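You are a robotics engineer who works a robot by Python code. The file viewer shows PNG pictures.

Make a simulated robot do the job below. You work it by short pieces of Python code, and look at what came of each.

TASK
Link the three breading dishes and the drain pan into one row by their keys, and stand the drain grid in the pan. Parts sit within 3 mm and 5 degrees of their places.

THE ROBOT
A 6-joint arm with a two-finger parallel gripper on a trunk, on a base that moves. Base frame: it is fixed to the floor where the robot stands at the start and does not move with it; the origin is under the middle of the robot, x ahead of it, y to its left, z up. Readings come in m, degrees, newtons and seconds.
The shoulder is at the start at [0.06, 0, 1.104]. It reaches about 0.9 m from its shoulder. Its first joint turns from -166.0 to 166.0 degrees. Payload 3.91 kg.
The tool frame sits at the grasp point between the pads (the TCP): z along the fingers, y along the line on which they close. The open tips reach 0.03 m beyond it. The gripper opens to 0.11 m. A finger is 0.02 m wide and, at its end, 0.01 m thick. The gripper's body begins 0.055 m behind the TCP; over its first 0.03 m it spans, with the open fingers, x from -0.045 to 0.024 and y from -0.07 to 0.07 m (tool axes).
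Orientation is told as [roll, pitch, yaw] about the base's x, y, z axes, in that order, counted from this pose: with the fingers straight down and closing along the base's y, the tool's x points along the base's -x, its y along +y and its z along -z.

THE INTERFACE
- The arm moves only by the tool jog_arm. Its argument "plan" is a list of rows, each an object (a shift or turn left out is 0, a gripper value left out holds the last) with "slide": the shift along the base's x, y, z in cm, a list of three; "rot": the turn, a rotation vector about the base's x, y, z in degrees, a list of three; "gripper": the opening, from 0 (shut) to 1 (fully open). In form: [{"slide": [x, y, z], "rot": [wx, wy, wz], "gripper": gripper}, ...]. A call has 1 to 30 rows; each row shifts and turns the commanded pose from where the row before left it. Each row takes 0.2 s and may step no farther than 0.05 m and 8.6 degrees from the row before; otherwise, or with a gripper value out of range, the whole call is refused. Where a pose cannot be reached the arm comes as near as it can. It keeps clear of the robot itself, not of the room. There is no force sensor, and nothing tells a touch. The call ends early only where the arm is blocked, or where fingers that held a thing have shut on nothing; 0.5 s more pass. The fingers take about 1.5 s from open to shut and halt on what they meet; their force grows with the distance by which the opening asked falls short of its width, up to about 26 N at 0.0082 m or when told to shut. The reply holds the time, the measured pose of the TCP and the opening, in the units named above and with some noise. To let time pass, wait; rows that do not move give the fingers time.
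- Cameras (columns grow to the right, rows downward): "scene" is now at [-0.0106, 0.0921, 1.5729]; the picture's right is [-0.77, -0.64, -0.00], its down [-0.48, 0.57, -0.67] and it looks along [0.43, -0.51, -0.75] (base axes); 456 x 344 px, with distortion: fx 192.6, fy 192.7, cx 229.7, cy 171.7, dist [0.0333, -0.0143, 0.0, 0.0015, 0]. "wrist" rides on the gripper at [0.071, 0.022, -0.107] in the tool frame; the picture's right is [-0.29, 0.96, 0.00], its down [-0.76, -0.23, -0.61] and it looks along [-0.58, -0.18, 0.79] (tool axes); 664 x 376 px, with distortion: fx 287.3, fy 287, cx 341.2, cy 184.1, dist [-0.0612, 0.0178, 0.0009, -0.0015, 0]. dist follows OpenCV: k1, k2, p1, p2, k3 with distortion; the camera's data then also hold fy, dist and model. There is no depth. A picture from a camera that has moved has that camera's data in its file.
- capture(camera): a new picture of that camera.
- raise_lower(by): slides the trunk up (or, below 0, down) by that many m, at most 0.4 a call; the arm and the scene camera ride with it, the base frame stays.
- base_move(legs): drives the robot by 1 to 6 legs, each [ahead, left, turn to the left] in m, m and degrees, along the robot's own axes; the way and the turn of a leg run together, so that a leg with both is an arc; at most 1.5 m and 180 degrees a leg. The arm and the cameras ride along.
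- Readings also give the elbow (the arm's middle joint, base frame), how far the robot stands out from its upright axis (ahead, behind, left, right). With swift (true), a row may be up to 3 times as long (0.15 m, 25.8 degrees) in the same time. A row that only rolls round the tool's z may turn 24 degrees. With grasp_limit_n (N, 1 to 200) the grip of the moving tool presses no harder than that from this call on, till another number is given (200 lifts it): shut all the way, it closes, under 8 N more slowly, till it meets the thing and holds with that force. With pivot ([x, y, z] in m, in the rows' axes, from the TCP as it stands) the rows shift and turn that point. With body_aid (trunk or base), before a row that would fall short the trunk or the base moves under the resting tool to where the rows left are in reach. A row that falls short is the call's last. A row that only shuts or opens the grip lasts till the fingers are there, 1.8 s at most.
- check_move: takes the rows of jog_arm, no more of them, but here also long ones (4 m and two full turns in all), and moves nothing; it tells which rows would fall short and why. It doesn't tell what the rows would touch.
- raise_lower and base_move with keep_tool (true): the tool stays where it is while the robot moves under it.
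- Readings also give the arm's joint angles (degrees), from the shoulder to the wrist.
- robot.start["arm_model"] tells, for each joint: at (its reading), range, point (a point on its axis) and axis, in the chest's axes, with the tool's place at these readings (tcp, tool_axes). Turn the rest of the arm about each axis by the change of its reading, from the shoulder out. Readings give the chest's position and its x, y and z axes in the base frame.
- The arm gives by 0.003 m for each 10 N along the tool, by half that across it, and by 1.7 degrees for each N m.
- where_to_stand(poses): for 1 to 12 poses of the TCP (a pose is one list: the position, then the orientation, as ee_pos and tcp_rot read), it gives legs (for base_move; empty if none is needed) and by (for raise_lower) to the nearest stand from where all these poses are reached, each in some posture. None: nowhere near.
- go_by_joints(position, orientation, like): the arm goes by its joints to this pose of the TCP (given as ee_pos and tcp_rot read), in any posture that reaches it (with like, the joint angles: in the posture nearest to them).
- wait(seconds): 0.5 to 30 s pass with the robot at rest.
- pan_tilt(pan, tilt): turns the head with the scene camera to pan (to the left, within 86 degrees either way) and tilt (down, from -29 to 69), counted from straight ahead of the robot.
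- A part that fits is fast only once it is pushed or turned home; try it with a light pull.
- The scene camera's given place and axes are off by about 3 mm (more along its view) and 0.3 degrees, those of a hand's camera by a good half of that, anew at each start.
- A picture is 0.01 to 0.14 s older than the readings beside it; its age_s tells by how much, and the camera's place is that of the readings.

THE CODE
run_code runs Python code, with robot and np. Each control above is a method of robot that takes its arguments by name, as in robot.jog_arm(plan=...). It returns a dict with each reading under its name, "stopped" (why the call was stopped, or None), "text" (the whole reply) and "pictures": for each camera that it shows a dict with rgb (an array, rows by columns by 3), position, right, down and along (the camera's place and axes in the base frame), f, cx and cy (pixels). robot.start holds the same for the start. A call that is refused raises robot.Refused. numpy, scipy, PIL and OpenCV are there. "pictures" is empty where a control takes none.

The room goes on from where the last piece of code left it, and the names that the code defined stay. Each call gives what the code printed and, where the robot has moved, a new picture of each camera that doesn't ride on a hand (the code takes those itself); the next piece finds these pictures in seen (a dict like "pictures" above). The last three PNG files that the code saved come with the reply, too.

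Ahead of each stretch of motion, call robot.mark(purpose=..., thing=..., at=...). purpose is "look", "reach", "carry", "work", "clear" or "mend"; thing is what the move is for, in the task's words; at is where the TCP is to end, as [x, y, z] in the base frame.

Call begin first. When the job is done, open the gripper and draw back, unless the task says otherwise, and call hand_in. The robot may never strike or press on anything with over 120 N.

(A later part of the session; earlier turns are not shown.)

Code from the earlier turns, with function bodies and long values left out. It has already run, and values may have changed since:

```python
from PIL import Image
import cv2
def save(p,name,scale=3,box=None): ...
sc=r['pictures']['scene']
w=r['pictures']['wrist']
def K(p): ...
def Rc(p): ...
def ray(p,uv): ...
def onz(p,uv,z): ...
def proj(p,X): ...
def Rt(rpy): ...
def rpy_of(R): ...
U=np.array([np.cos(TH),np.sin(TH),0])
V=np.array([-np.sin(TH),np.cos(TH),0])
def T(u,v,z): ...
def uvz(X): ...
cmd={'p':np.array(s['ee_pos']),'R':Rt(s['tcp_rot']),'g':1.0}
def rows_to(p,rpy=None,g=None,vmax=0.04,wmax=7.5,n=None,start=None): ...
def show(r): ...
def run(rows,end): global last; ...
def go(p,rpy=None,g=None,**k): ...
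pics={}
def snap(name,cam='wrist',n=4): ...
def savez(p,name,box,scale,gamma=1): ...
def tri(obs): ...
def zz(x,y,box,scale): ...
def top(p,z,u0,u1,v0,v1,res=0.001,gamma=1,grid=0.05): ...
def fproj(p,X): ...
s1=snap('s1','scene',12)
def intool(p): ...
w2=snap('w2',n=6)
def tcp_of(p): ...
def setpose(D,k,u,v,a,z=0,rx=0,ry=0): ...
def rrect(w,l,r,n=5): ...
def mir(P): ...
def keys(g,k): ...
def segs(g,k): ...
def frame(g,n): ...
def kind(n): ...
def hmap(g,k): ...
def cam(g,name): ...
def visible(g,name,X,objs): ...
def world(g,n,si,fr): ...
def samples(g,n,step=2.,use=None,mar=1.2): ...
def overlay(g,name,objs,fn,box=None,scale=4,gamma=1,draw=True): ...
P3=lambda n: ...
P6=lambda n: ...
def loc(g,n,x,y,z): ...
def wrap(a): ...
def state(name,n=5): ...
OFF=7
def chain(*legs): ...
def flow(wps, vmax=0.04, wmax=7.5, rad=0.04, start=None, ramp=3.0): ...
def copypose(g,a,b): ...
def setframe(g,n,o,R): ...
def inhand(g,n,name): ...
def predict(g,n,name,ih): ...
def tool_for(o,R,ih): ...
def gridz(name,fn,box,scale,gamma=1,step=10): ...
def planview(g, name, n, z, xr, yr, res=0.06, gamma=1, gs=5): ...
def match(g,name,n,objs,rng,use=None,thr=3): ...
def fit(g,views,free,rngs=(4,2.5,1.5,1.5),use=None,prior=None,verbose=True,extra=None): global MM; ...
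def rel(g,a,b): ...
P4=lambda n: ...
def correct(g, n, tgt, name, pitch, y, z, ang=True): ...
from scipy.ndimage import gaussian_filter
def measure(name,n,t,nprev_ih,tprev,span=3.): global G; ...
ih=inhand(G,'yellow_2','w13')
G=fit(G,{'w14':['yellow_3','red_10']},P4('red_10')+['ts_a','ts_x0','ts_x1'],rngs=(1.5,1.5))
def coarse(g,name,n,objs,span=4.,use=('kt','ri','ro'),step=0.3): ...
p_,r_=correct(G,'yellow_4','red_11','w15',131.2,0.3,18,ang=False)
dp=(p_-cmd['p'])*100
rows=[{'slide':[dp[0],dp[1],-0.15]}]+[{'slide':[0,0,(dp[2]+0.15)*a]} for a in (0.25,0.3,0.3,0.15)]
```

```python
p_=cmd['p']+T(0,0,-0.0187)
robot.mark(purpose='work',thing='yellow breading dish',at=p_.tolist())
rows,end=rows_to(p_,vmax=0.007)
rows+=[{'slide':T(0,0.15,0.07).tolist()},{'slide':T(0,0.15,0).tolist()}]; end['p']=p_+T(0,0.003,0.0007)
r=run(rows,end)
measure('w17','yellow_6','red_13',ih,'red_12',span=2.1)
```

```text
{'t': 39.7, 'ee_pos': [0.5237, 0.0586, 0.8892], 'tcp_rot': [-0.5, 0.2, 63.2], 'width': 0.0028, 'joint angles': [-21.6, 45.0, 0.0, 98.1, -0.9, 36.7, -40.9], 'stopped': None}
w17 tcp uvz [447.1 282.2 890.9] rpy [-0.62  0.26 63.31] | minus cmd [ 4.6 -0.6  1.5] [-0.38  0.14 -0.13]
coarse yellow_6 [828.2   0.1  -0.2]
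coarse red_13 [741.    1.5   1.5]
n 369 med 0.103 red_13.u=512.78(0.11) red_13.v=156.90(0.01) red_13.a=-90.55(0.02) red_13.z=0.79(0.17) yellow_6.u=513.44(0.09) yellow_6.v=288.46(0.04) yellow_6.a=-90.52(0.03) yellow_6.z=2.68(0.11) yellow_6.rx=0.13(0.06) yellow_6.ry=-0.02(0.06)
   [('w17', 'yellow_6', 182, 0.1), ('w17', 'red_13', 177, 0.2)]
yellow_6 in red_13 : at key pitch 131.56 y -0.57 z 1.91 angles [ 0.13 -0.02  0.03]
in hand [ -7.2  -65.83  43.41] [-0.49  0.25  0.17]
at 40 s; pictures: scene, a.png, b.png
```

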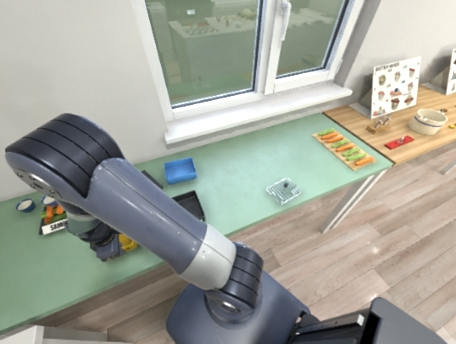

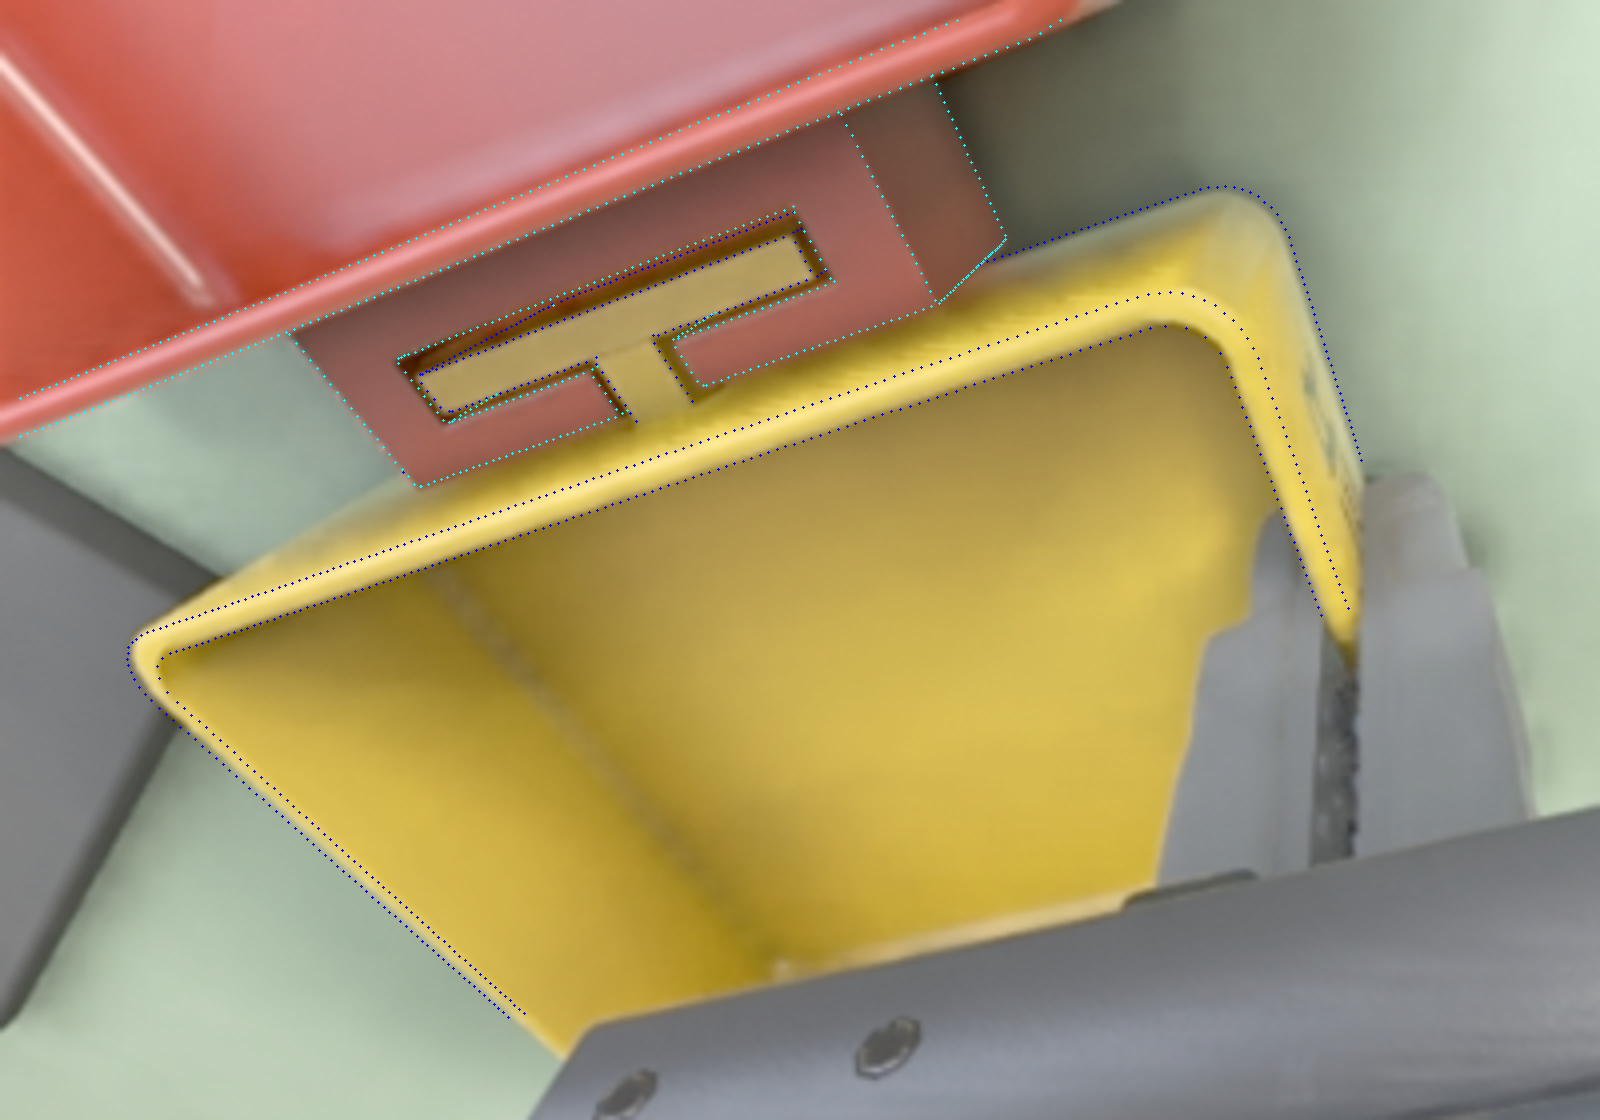

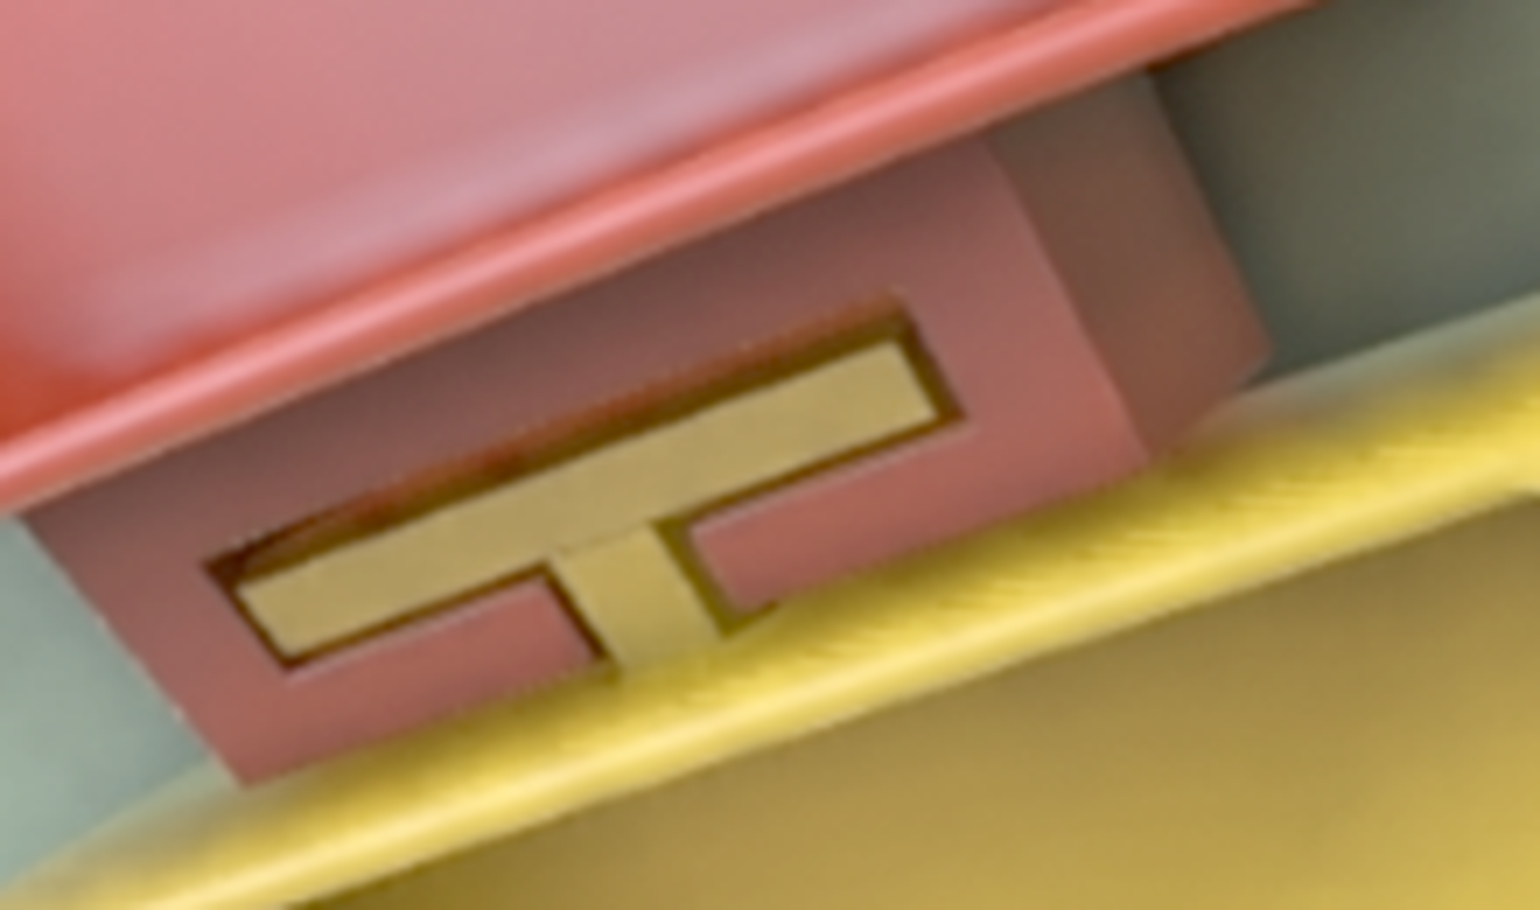

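```python
p_=cmd['p']+T(0,-0.0035,0)
robot.mark(purpose='clear',thing='yellow breading dish',at=(p_+[0,0,0.085]).tolist())
r=run([{'slide':T(0,-0.35,0).tolist()},{'gripper':0.25}],dict(cmd,p=p_,g=0.25))
measure('w18','yellow_7','red_14',ih,'red_12',span=2.1)
gp=loc(G,'blue',OFF,-68.0,45.5); yaw=G['blue.a']+180-26
db=T(0,-0.10,0)
rows,end=flow([(cmd['p']+[0,0,0.085],None,None),(gp-db+[0,0,0.06]-T(0.002,0.001,0),[0,0,yaw],0.3)],wmax=8.2)
print(len(rows),robot.check_move(plan=rows)['text'], uvz(gp),yaw)
print(robot.check_move(plan=rows+[{'slide':[0,0,-6]}])['text'])
```

```text
{'t': 40.6, 'ee_pos': [0.5248, 0.0554, 0.8891], 'tcp_rot': [-0.6, -0.2, 63.3], 'width': 0.0277, 'joint angles': [-21.3, 45.0, 0.0, 98.7, -0.7, 35.8, -41.3], 'stopped': None}
w18 tcp uvz [446.3 280.5 888.5] rpy [-0.71 -0.17 63.27] | minus cmd [ 3.9  1.1 -1. ] [-0.04 -0.14 -0.17]
coarse yellow_7 [857.4   0.7   1. ]
coarse red_14 [686.4  -0.3   0.6]
n 338 med 0.098 red_14.u=511.51(0.10) red_14.v=156.34(0.01) red_14.a=-90.67(0.03) red_14.z=0.11(0.13) yellow_7.u=512.35(0.08) yellow_7.v=287.82(0.04) yellow_7.a=-90.62(0.03) yellow_7.z=1.32(0.10) yellow_7.rx=-0.39(0.06) yellow_7.ry=0.02(0.06)
   [('w18', 'yellow_7', 199, 0.1), ('w18', 'red_14', 129, 0.12)]
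yellow_7 in red_14 : at key pitch 131.48 y -0.64 z 1.19 angles [-0.39  0.02  0.05]
in hand [ -8.08 -65.4   42.51] [-1.1  -0.15  0.11]
15 every row is in reach [ 0.7368 -0.0663  0.891 ] 148.48876508761313
every row is in reach
at 41 s; pictures: scene, a.png, b.png
```

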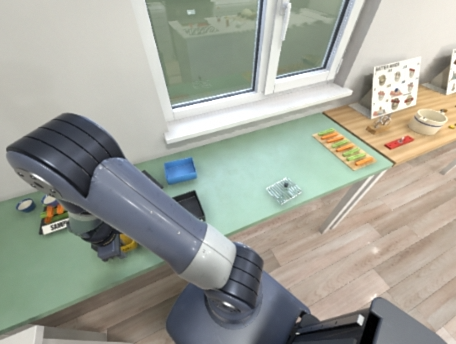

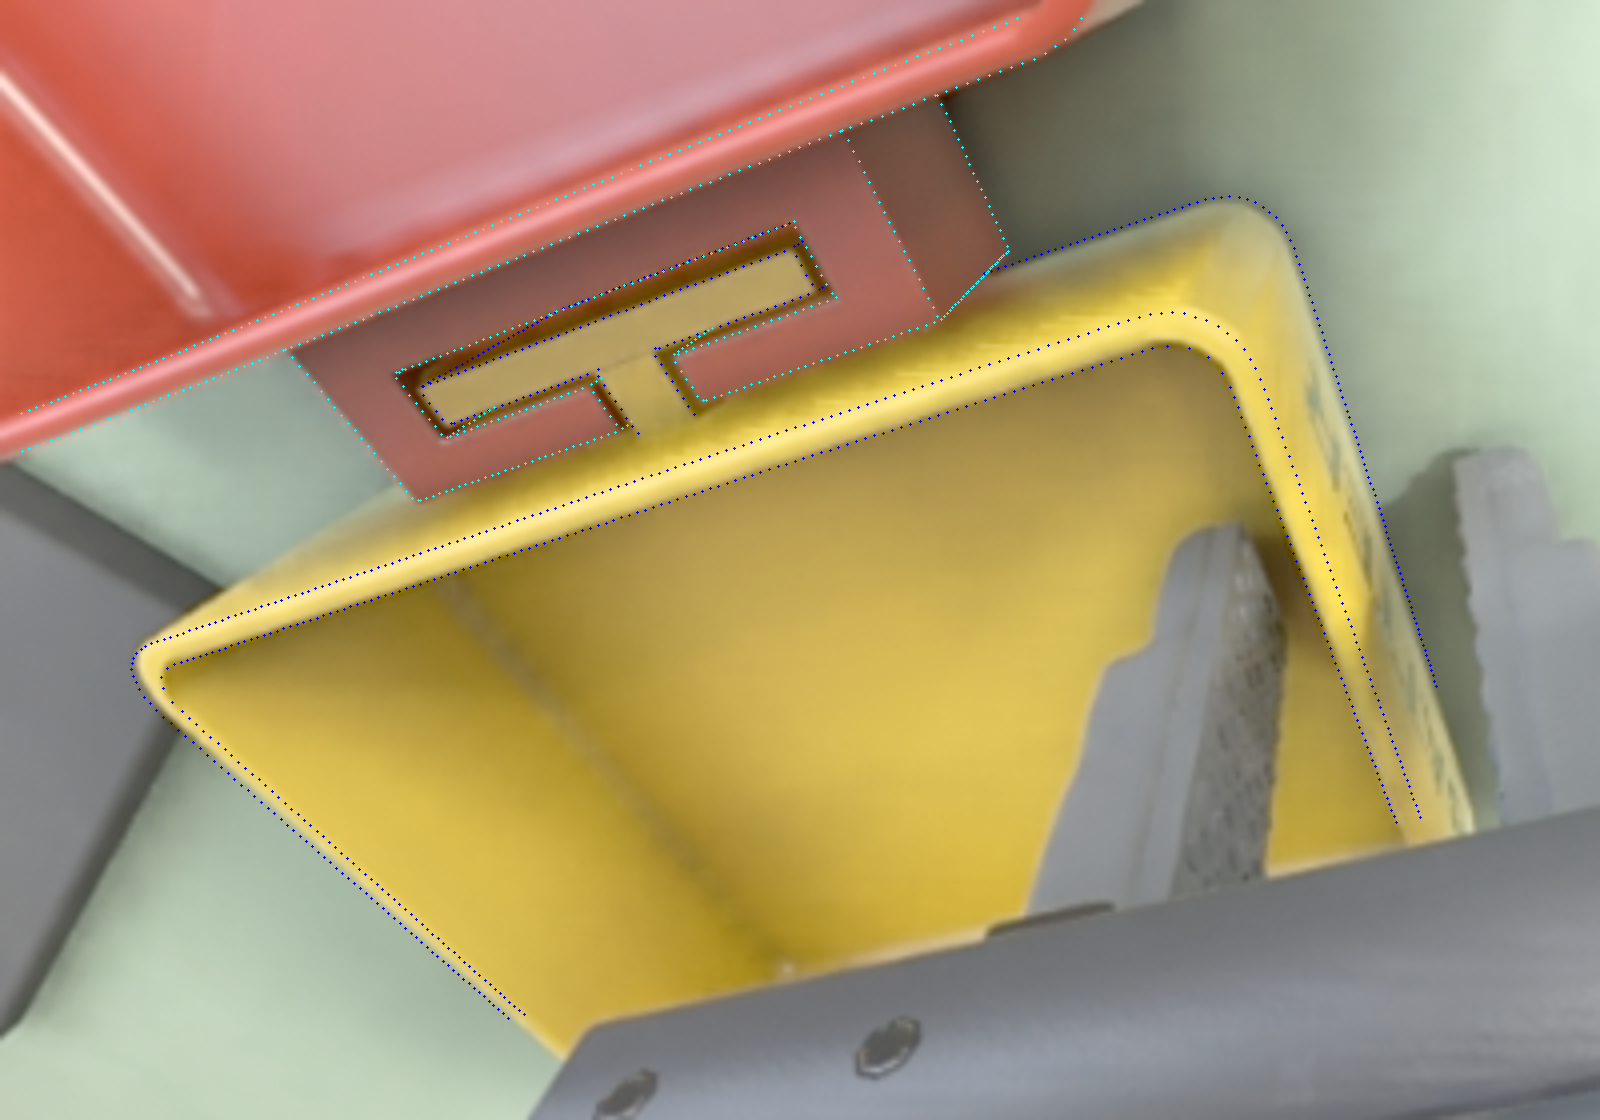

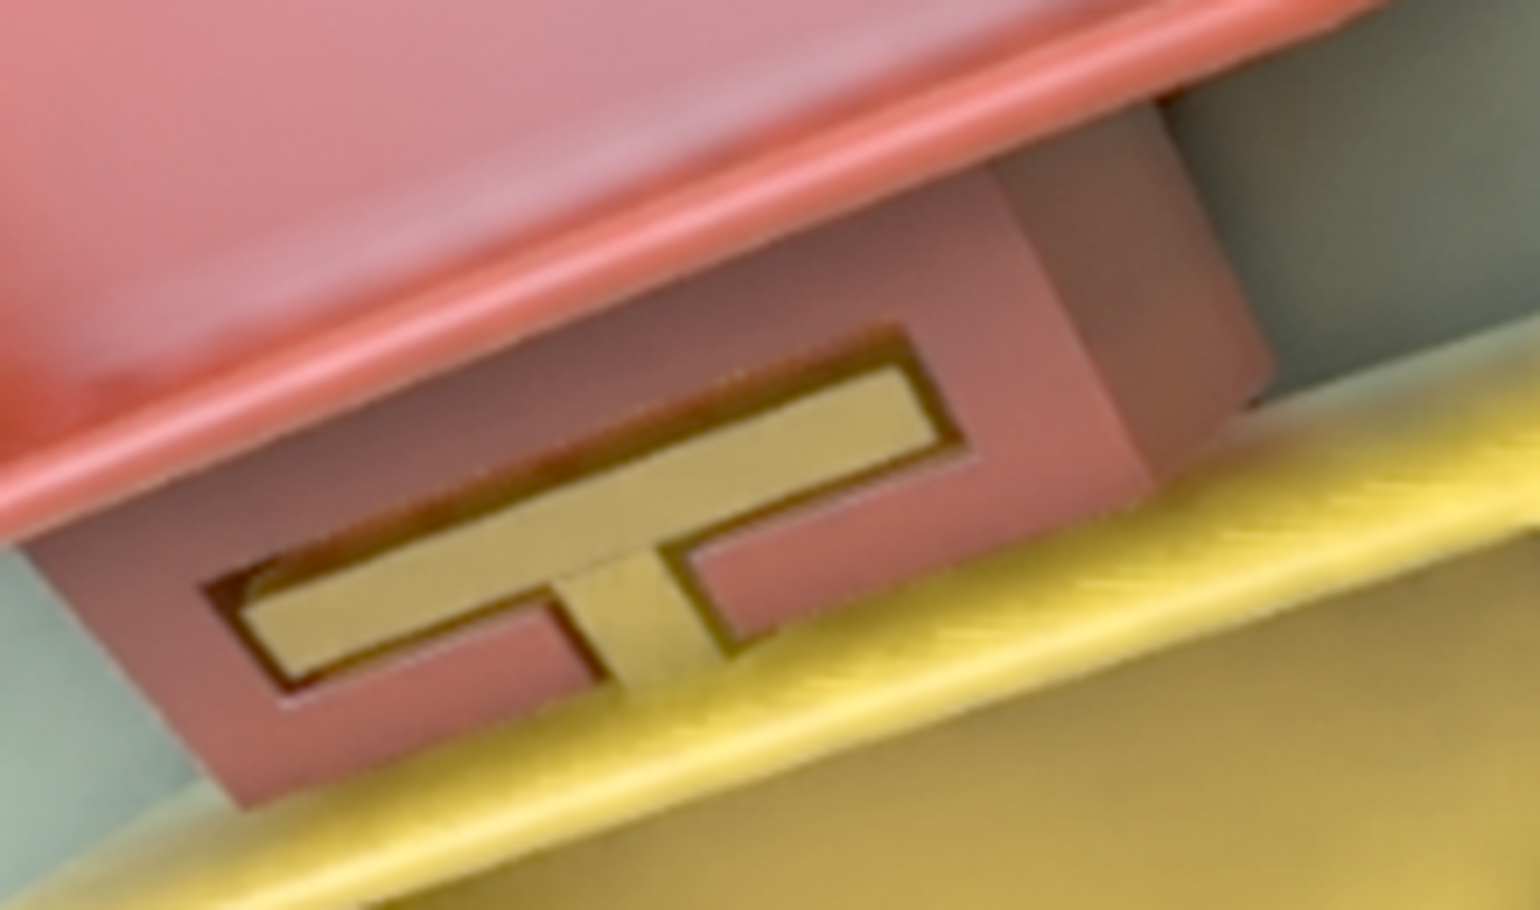

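```python
snap('s18','scene',8)
s12=pics['s12']
for nm,a,b in (('top',zz(512,375,(0,0),3),zz(528,150,(60,110),5)),('bottom',zz(516,388,(0,0),3),zz(535,170,(60,110),5)),('wall',zz(509,358,(0,0),3),zz(520,115,(60,110),5))):
    X,e=tri([(s1,a),(s12,b)]); print(nm,uvz(X),e)
for c in ((1440,435),(1412,410)):
  for nm,a,b in (('top',zz(512,375,(0,0),3),zz(528,150,(60,110),5)),('bottom',zz(516,388,(0,0),3),zz(535,170,(60,110),5))):
    X,e=tri([(s1,a),(s12,b),(w2,zz(*c,(0,0),2.4))]); print(c,nm,uvz(X),e)
def marks(p,Xs,box,scale,fn):
    im=np.array(Image.fromarray((255*(p['rgb']/255.)**.6).astype(np.uint8)).crop(box).resize(((box[2]-box[0])*scale,(box[3]-box[1])*scale),Image.BICUBIC))
    for x,y in (fproj(p,Xs)-box[:2]+.5)*scale-.5: cv2.circle(im,(int(x),int(y)),4,(255,0,255),-1)
    Image.fromarray(im).save(fn)
a,b=tcp_of(w); marks(sc,[a+b@np.array([x,0.022*x/.071,-0.107]) for x in (0.071,0.09,0.11,0.13)],(340,120,456,240),8,'a.png')
a,b=tcp_of(pics['w18']); marks(pics['s18'],[a+b@np.array([x,0.022*x/.071,-0.107]) for x in (0.071,0.09,0.11,0.13)],(40,170,200,280),7,'b.png')
```

```text
top [0.8579 0.0143 0.9814] [array([0.1, 0. ]), array([-0.1, -0. ])]
bottom [0.8738 0.0129 0.9436] [array([-0., -0.]), array([0.1, 0. ])]
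wall [0.9142 0.0089 0.9812] [array([-0.3, -0.1]), array([0.3, 0.1])]
(1440, 435) top [0.8537 0.0142 0.9823] [array([0.2, 0.3]), array([0.1, 0.3]), array([1.4, 2.3])]
(1440, 435) bottom [0.8489 0.0149 0.9683] [array([-0.4, -1.2]), array([-0.5, -0.8]), array([-4.3, -7.2])]
(1412, 410) top [0.8556 0.0125 0.9739] [array([0.8, 1.4]), array([0.8, 1.4]), array([ 7., 10.])]
(1412, 410) bottom [0.8531 0.0138 0.9578] [array([ 0.1, -0.1]), array([0.1, 0.3]), array([0.5, 1. ])]
at 41 s; pictures: a.png, b.png
```

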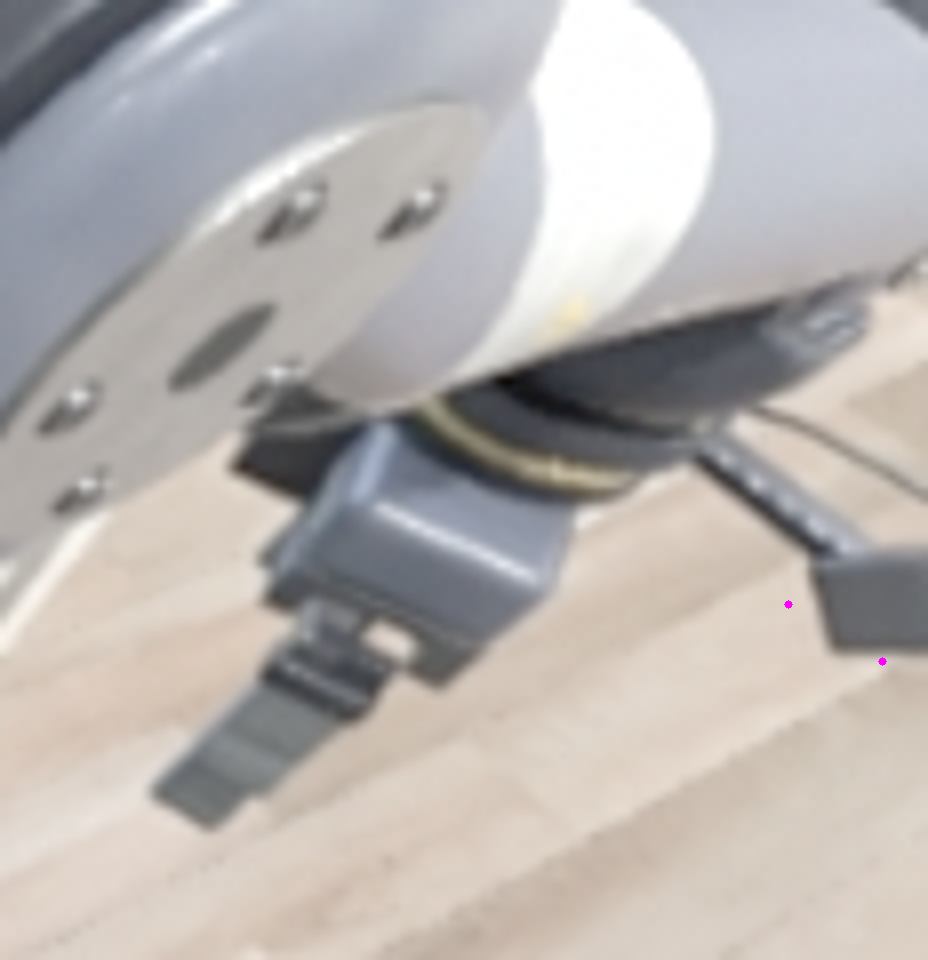

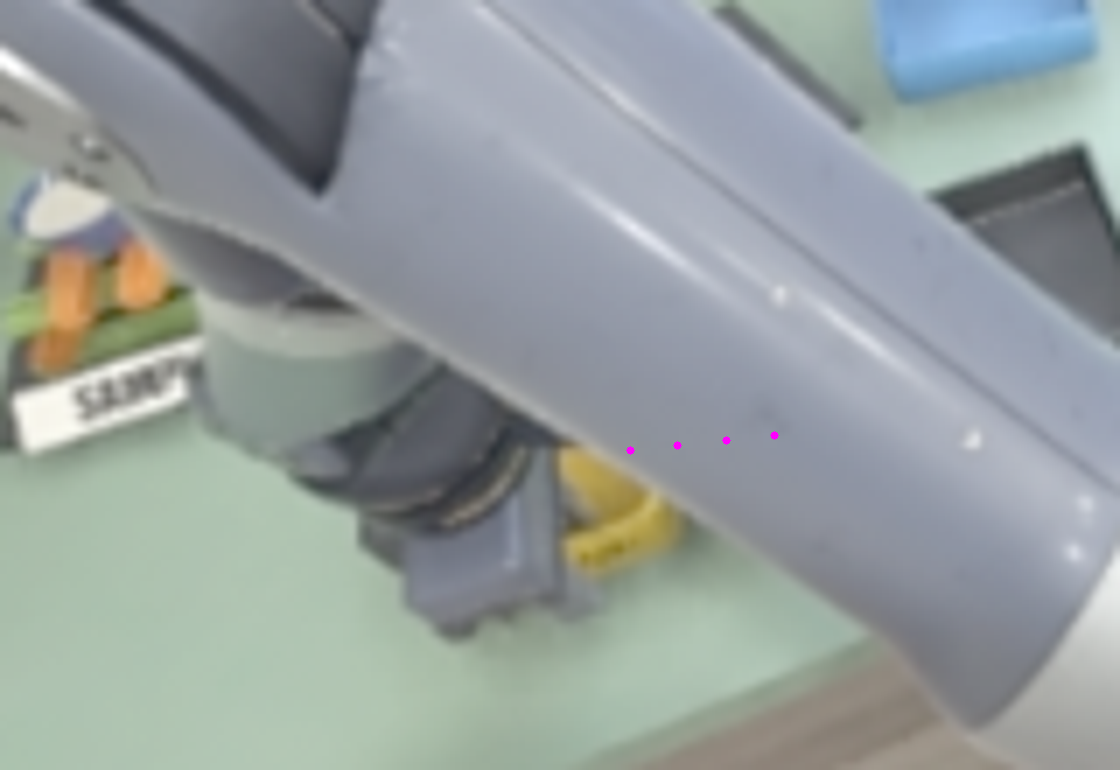

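```python
robot.mark(purpose='reach',thing='blue breading dish',at=gp.tolist())
r=run(rows,end)
state('w19'); overlay(G,'w19',['blue'],'b.png',None,2.5)
assert not r['stopped']
r=robot.base_move(legs=[[float(db[0]),float(db[1]),0]]); last=r; show(r); print(r['robot x, y, heading'])
cmd['p']=cmd['p']+db
state('w20'); snap('s20','scene',8); overlay(G,'w20',['blue'],'a.png',None,2.5)
```

```text
{'t': 44.7, 'ee_pos': [0.6782, -0.2929, 0.9507], 'tcp_rot': [-0.1, 0.1, 148.3], 'width': 0.0308, 'joint angles': [20.3, 56.4, 0.0, 59.7, 0.1, 63.6, -168.8], 'stopped': None}
w19 tcp uvz [738.8  34.5 950. ] rpy [ -0.13   0.2  148.46] | minus cmd [ 4.   1.8 -1. ] [ 0.   -0.24 -0.03]
{'t': 46.2, 'ee_pos': [0.634, -0.3837, 0.9512], 'tcp_rot': [-0.1, 0.1, 148.3], 'width': 0.0308, 'joint angles': [20.3, 56.4, 0.0, 59.7, 0.1, 63.6, -168.8], 'stopped': None}
[0.034, -0.1835, -0.5]
w20 tcp uvz [739.2 -66.3 949.8] rpy [ -0.2    0.23 148.41] | minus cmd [ 4.4  1.  -1.2] [ 0.05 -0.3  -0.07]
at 46 s; pictures: scene, b.png, a.png
```

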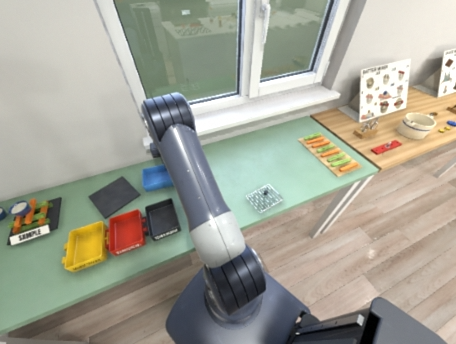

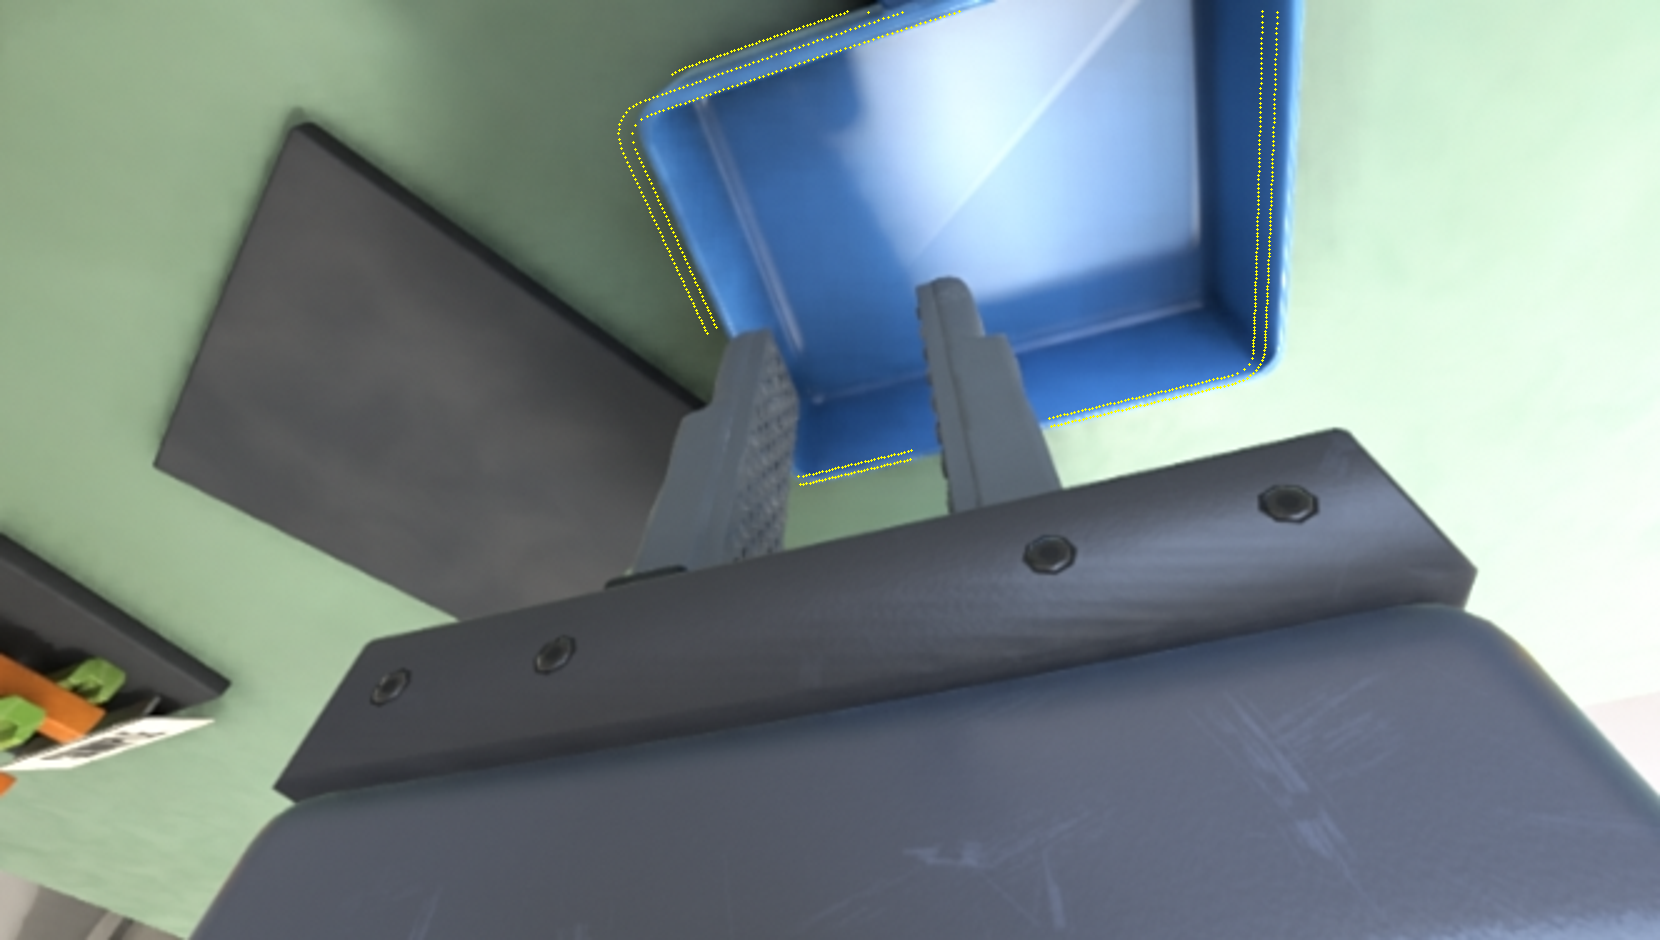

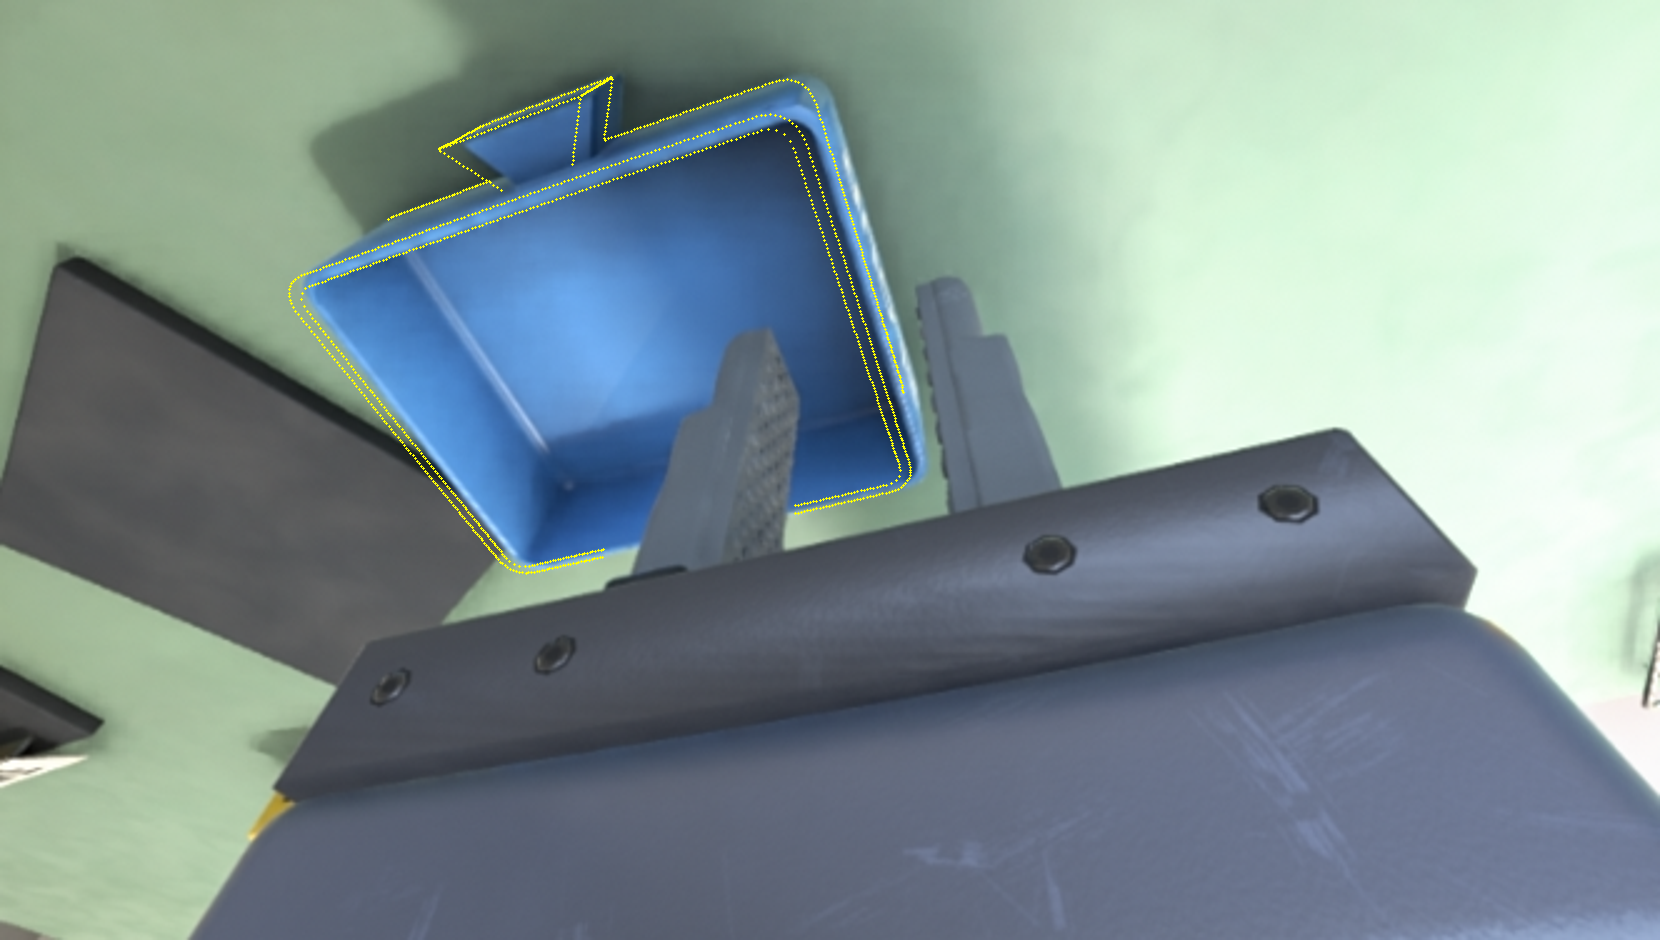

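```python
copypose(G,'blue','blue_1'); G['blue_1.v']-=4.5; G.update(bk_l=12.7,bk_w=18.5,bk_n=10)
G=coarse(G,'w20','blue_1',['blue_1'],span=3,use=('ro','ri'))
G=fit(G,{'w20':['blue_1']},P4('blue_1')+['bk_n','bk_w','bk_l'],rngs=(2.5,1.5,1.5))
overlay(G,'w20',['blue_1'],'c.png',(60,0,400,260),4)
assert abs(G['blue_1.u']-G['blue.u'])<4 and abs(G['blue_1.v']-G['blue.v']+4.5)<3 and abs(G['blue_1.z'])<4
a,b=tcp_of(pics['w20'])
gp=loc(G,'blue_1',OFF,-66.3,0); gp[2]=0.8905
p_=gp-T(0.0042,0.0014,-0.001)
robot.mark(purpose='reach',thing='blue breading dish',at=gp.tolist())
r=run(*chain(dict(p=p_,rpy=[0.1,-0.15,G['blue_1.a']+154],vmax=0.02),dict(g=0.0)))
state('w21'); copypose(G,'blue_1','blue_2')
G=coarse(G,'w21','blue_2',['blue_2'],span=3)
G=fit(G,{'w21':['blue_2']},P4('blue_2')+['bk_n','bk_w','bk_l'],rngs=(2,1.5,1.5))
overlay(G,'w21',['blue_2'],'a.png',(0,0,400,280),4)
ih=inhand(G,'blue_2','w21'); print(ih)
```

```text
coarse blue_1 [369.4  -0.   -1.2]
n 262 med 0.187 blue_1.u=736.27(0.03) blue_1.v=-3.15(0.04) blue_1.a=-5.49(0.03) blue_1.z=0.89(0.07) bk_n=10.26(0.19) bk_w=18.05(0.19) bk_l=12.82(0.05)
   [('w20', 'blue_1', 255, 0.21)]
{'t': 48.2, 'ee_pos': [0.6293, -0.3859, 0.8908], 'tcp_rot': [-0.1, 0.1, 148.3], 'width': 0.0028, 'joint angles': [20.7, 61.6, 0.0, 61.1, 0.0, 57.1, -169.1], 'stopped': None}
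w21 tcp uvz [736.9 -69.8 890.3] rpy [ -0.09   0.12 148.5 ] | minus cmd [ 4.2  1.4 -1.2] [ 0.02 -0.33 -0.01]
coarse blue_2 [415.8   0.3   0.3]
n 183 med 0.102 blue_2.u=736.34(0.02) blue_2.v=-3.09(0.05) blue_2.a=-5.42(0.02) blue_2.z=1.03(0.06) bk_n=10.23(0.15) bk_w=17.97(0.14) bk_l=12.82(0.05)
   [('w21', 'blue_2', 176, 0.17)]
(array([-0.0071, -0.0663,  0.0439]), array([[ 1.    , -0.0013,  0.0021],
       [-0.0013, -1.    , -0.0016],
       [ 0.0021,  0.0016, -1.    ]]))
at 48 s; pictures: scene, c.png, a.png
```

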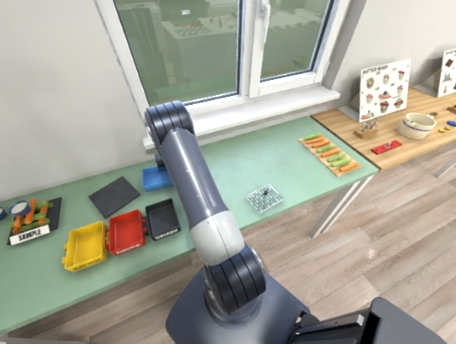

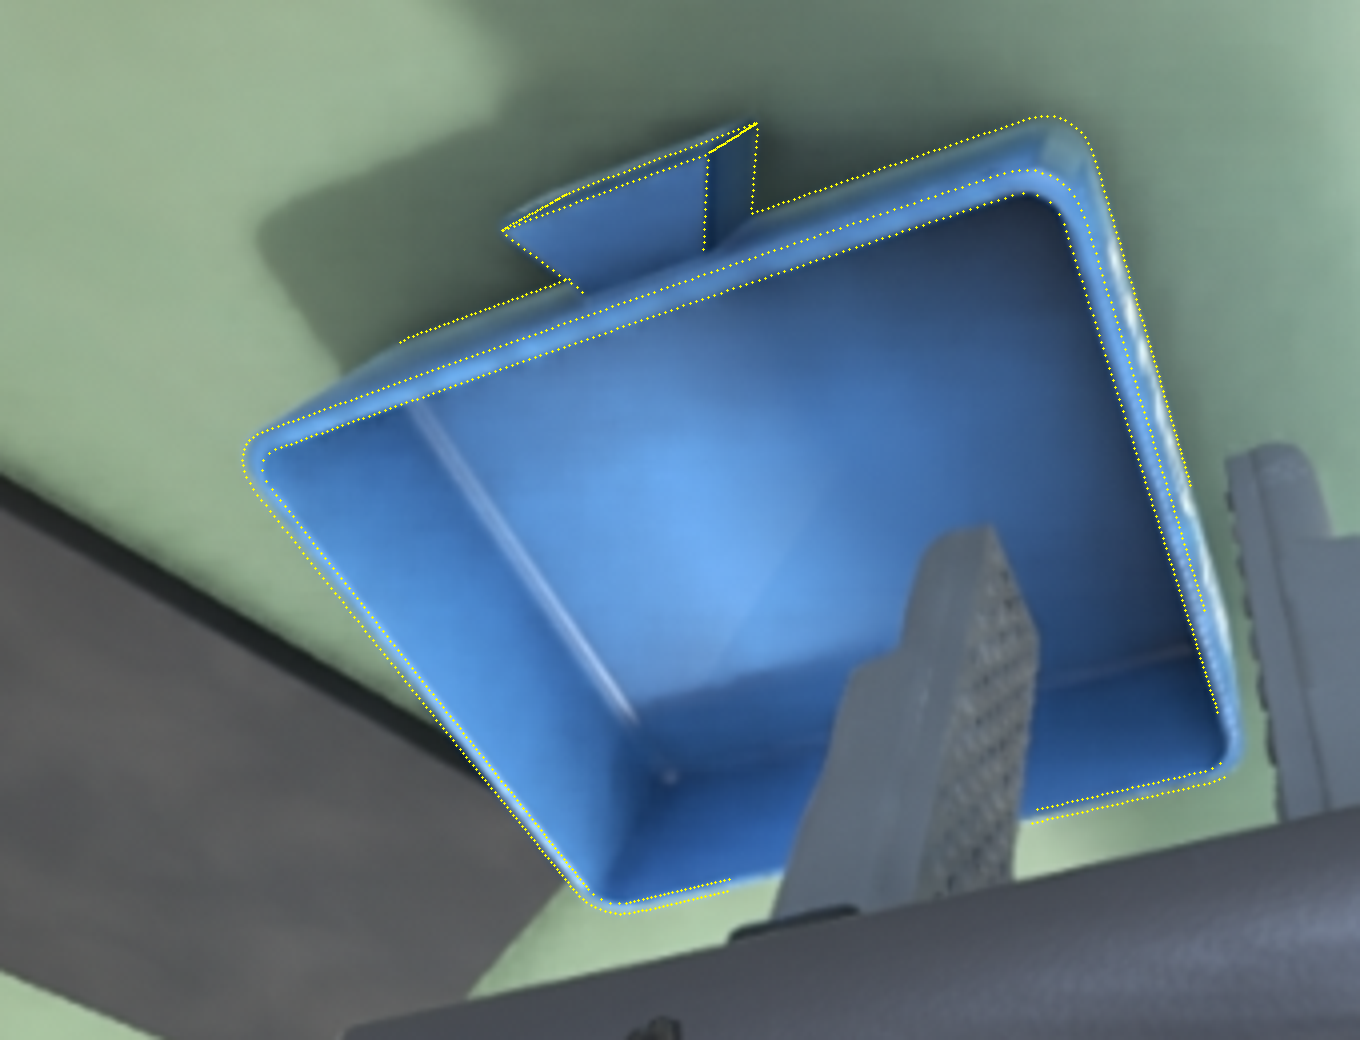

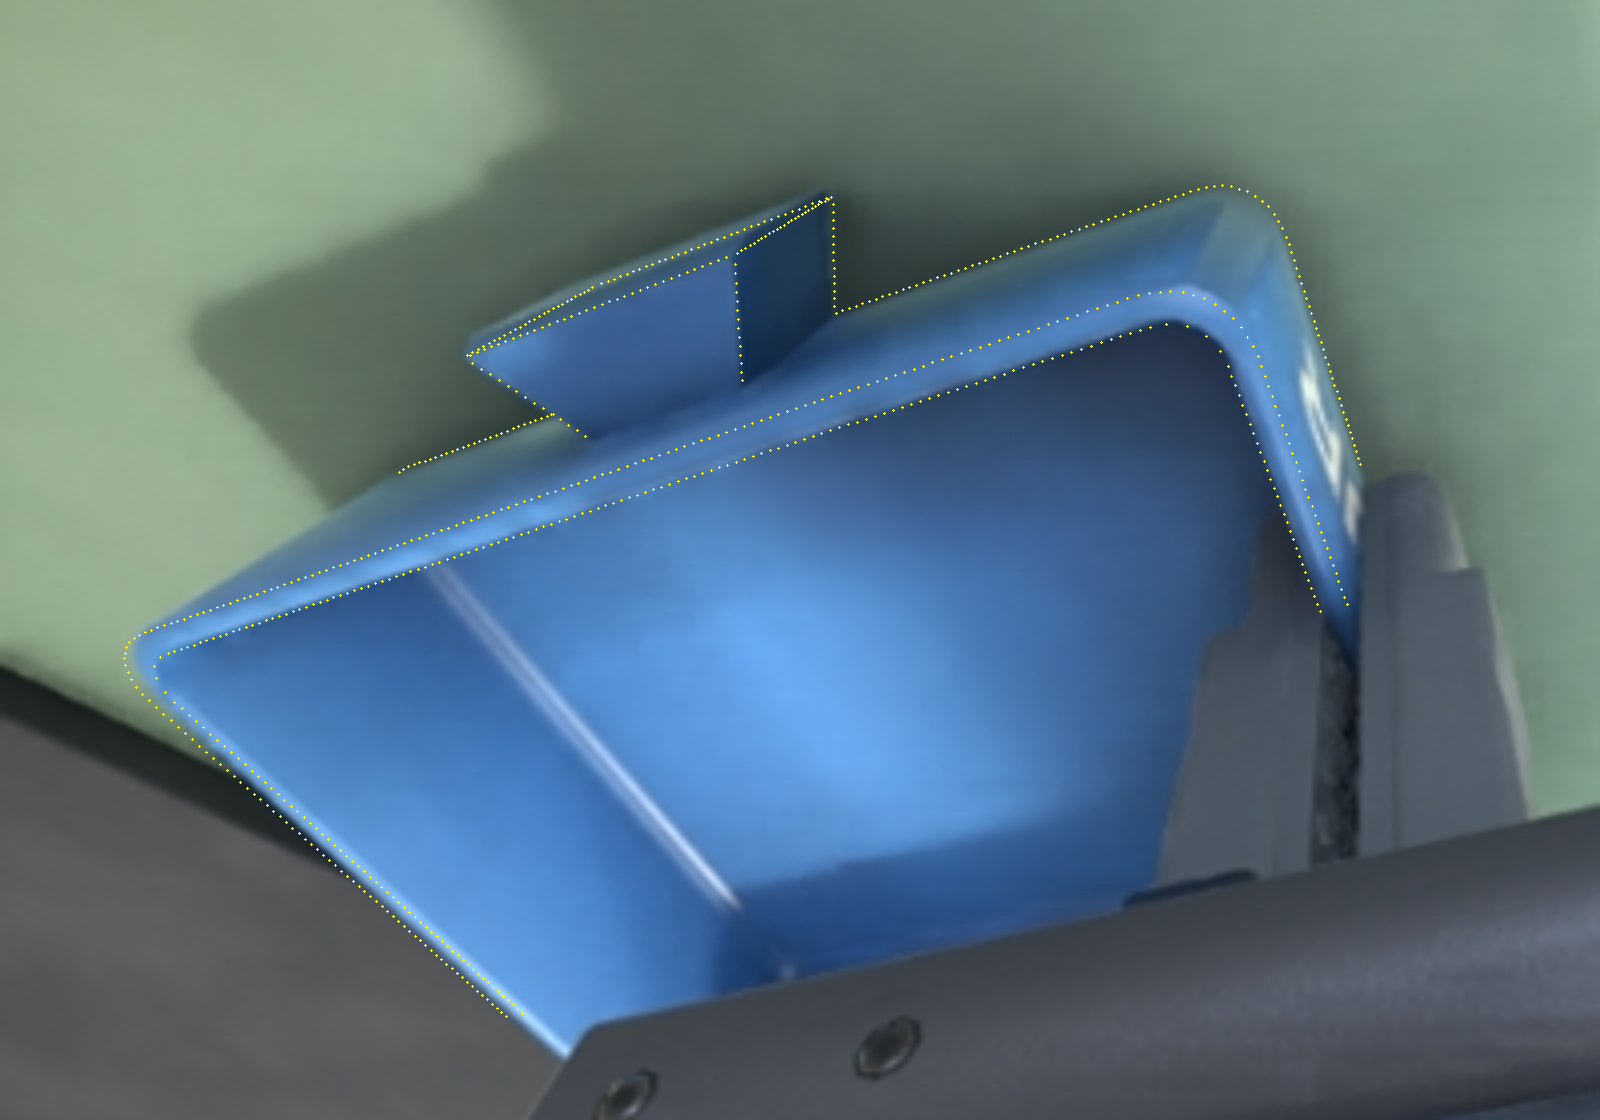

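```python
setpose(G,'yellow_f',513.0,287.6,-90.55,0.8)
BIAS=T(0.0042,0.0015,-0.0008)
o,R=frame(G,'yellow_f'); tp,trpy=tool_for(loc(G,'yellow_f',-131,0,42),R,ih); print(uvz(tp),trpy)
tp=tp-BIAS; trpy=trpy+[-0.35,0,0]
mid=tp.copy(); mid[2]=0.972
rows,end=flow([(cmd['p']+[0,0,0.08],None,None),(mid,trpy,None),(tp,None,None)],wmax=8.2)
print(len(rows),robot.check_move(plan=rows)['text'])
robot.mark(purpose='carry',thing='blue breading dish',at=(tp-[0,0,0.042]).tolist())
r=run(rows,end)
G.update(ys_x0=6.2,ys_n=12,ys_b=20.4)
measure('w22','blue_3','yellow_8',ih,'yellow_f')
```

```text
[0.4478 0.4123 0.9321] [-0.0926  0.1211 63.3727]
19 every row is in reach
{'t': 53.3, 'ee_pos': [0.5823, 0.1733, 0.9324], 'tcp_rot': [-0.6, 0.4, 63.3], 'width': 0.0027, 'joint angles': [-36.3, 62.3, 0.0, 51.2, -0.7, 66.7, -26.7], 'stopped': None}
w22 tcp uvz [446.4 409.9 932.4] rpy [-0.48  0.53 63.44] | minus cmd [ 2.7 -0.9 -0.4] [-0.39  0.15  0.07]
coarse blue_3 [446.9   0.1   0.1]
coarse yellow_8 [284.3  -0.6  -0.6]
n 287 med 0.108 yellow_8.u=512.04(0.12) yellow_8.v=286.92(0.02) yellow_8.a=-90.73(0.03) yellow_8.z=1.48(0.13) blue_3.u=512.70(0.08) blue_3.v=415.90(0.05) blue_3.a=-90.35(0.03) blue_3.z=43.73(0.11) blue_3.rx=0.11(0.06) blue_3.ry=-0.49(0.06)
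   [('w22', 'blue_3', 175, 0.11), ('w22', 'yellow_8', 102, 0.19)]
blue_3 in yellow_8 : at key pitch 128.98 y -0.58 z 42.78 angles [ 0.11 -0.49  0.38]
in hand [ -7.01 -65.91  43.7 ] [-0.37  0.04  0.21]
at 53 s; pictures: scene, a.png, b.png
```

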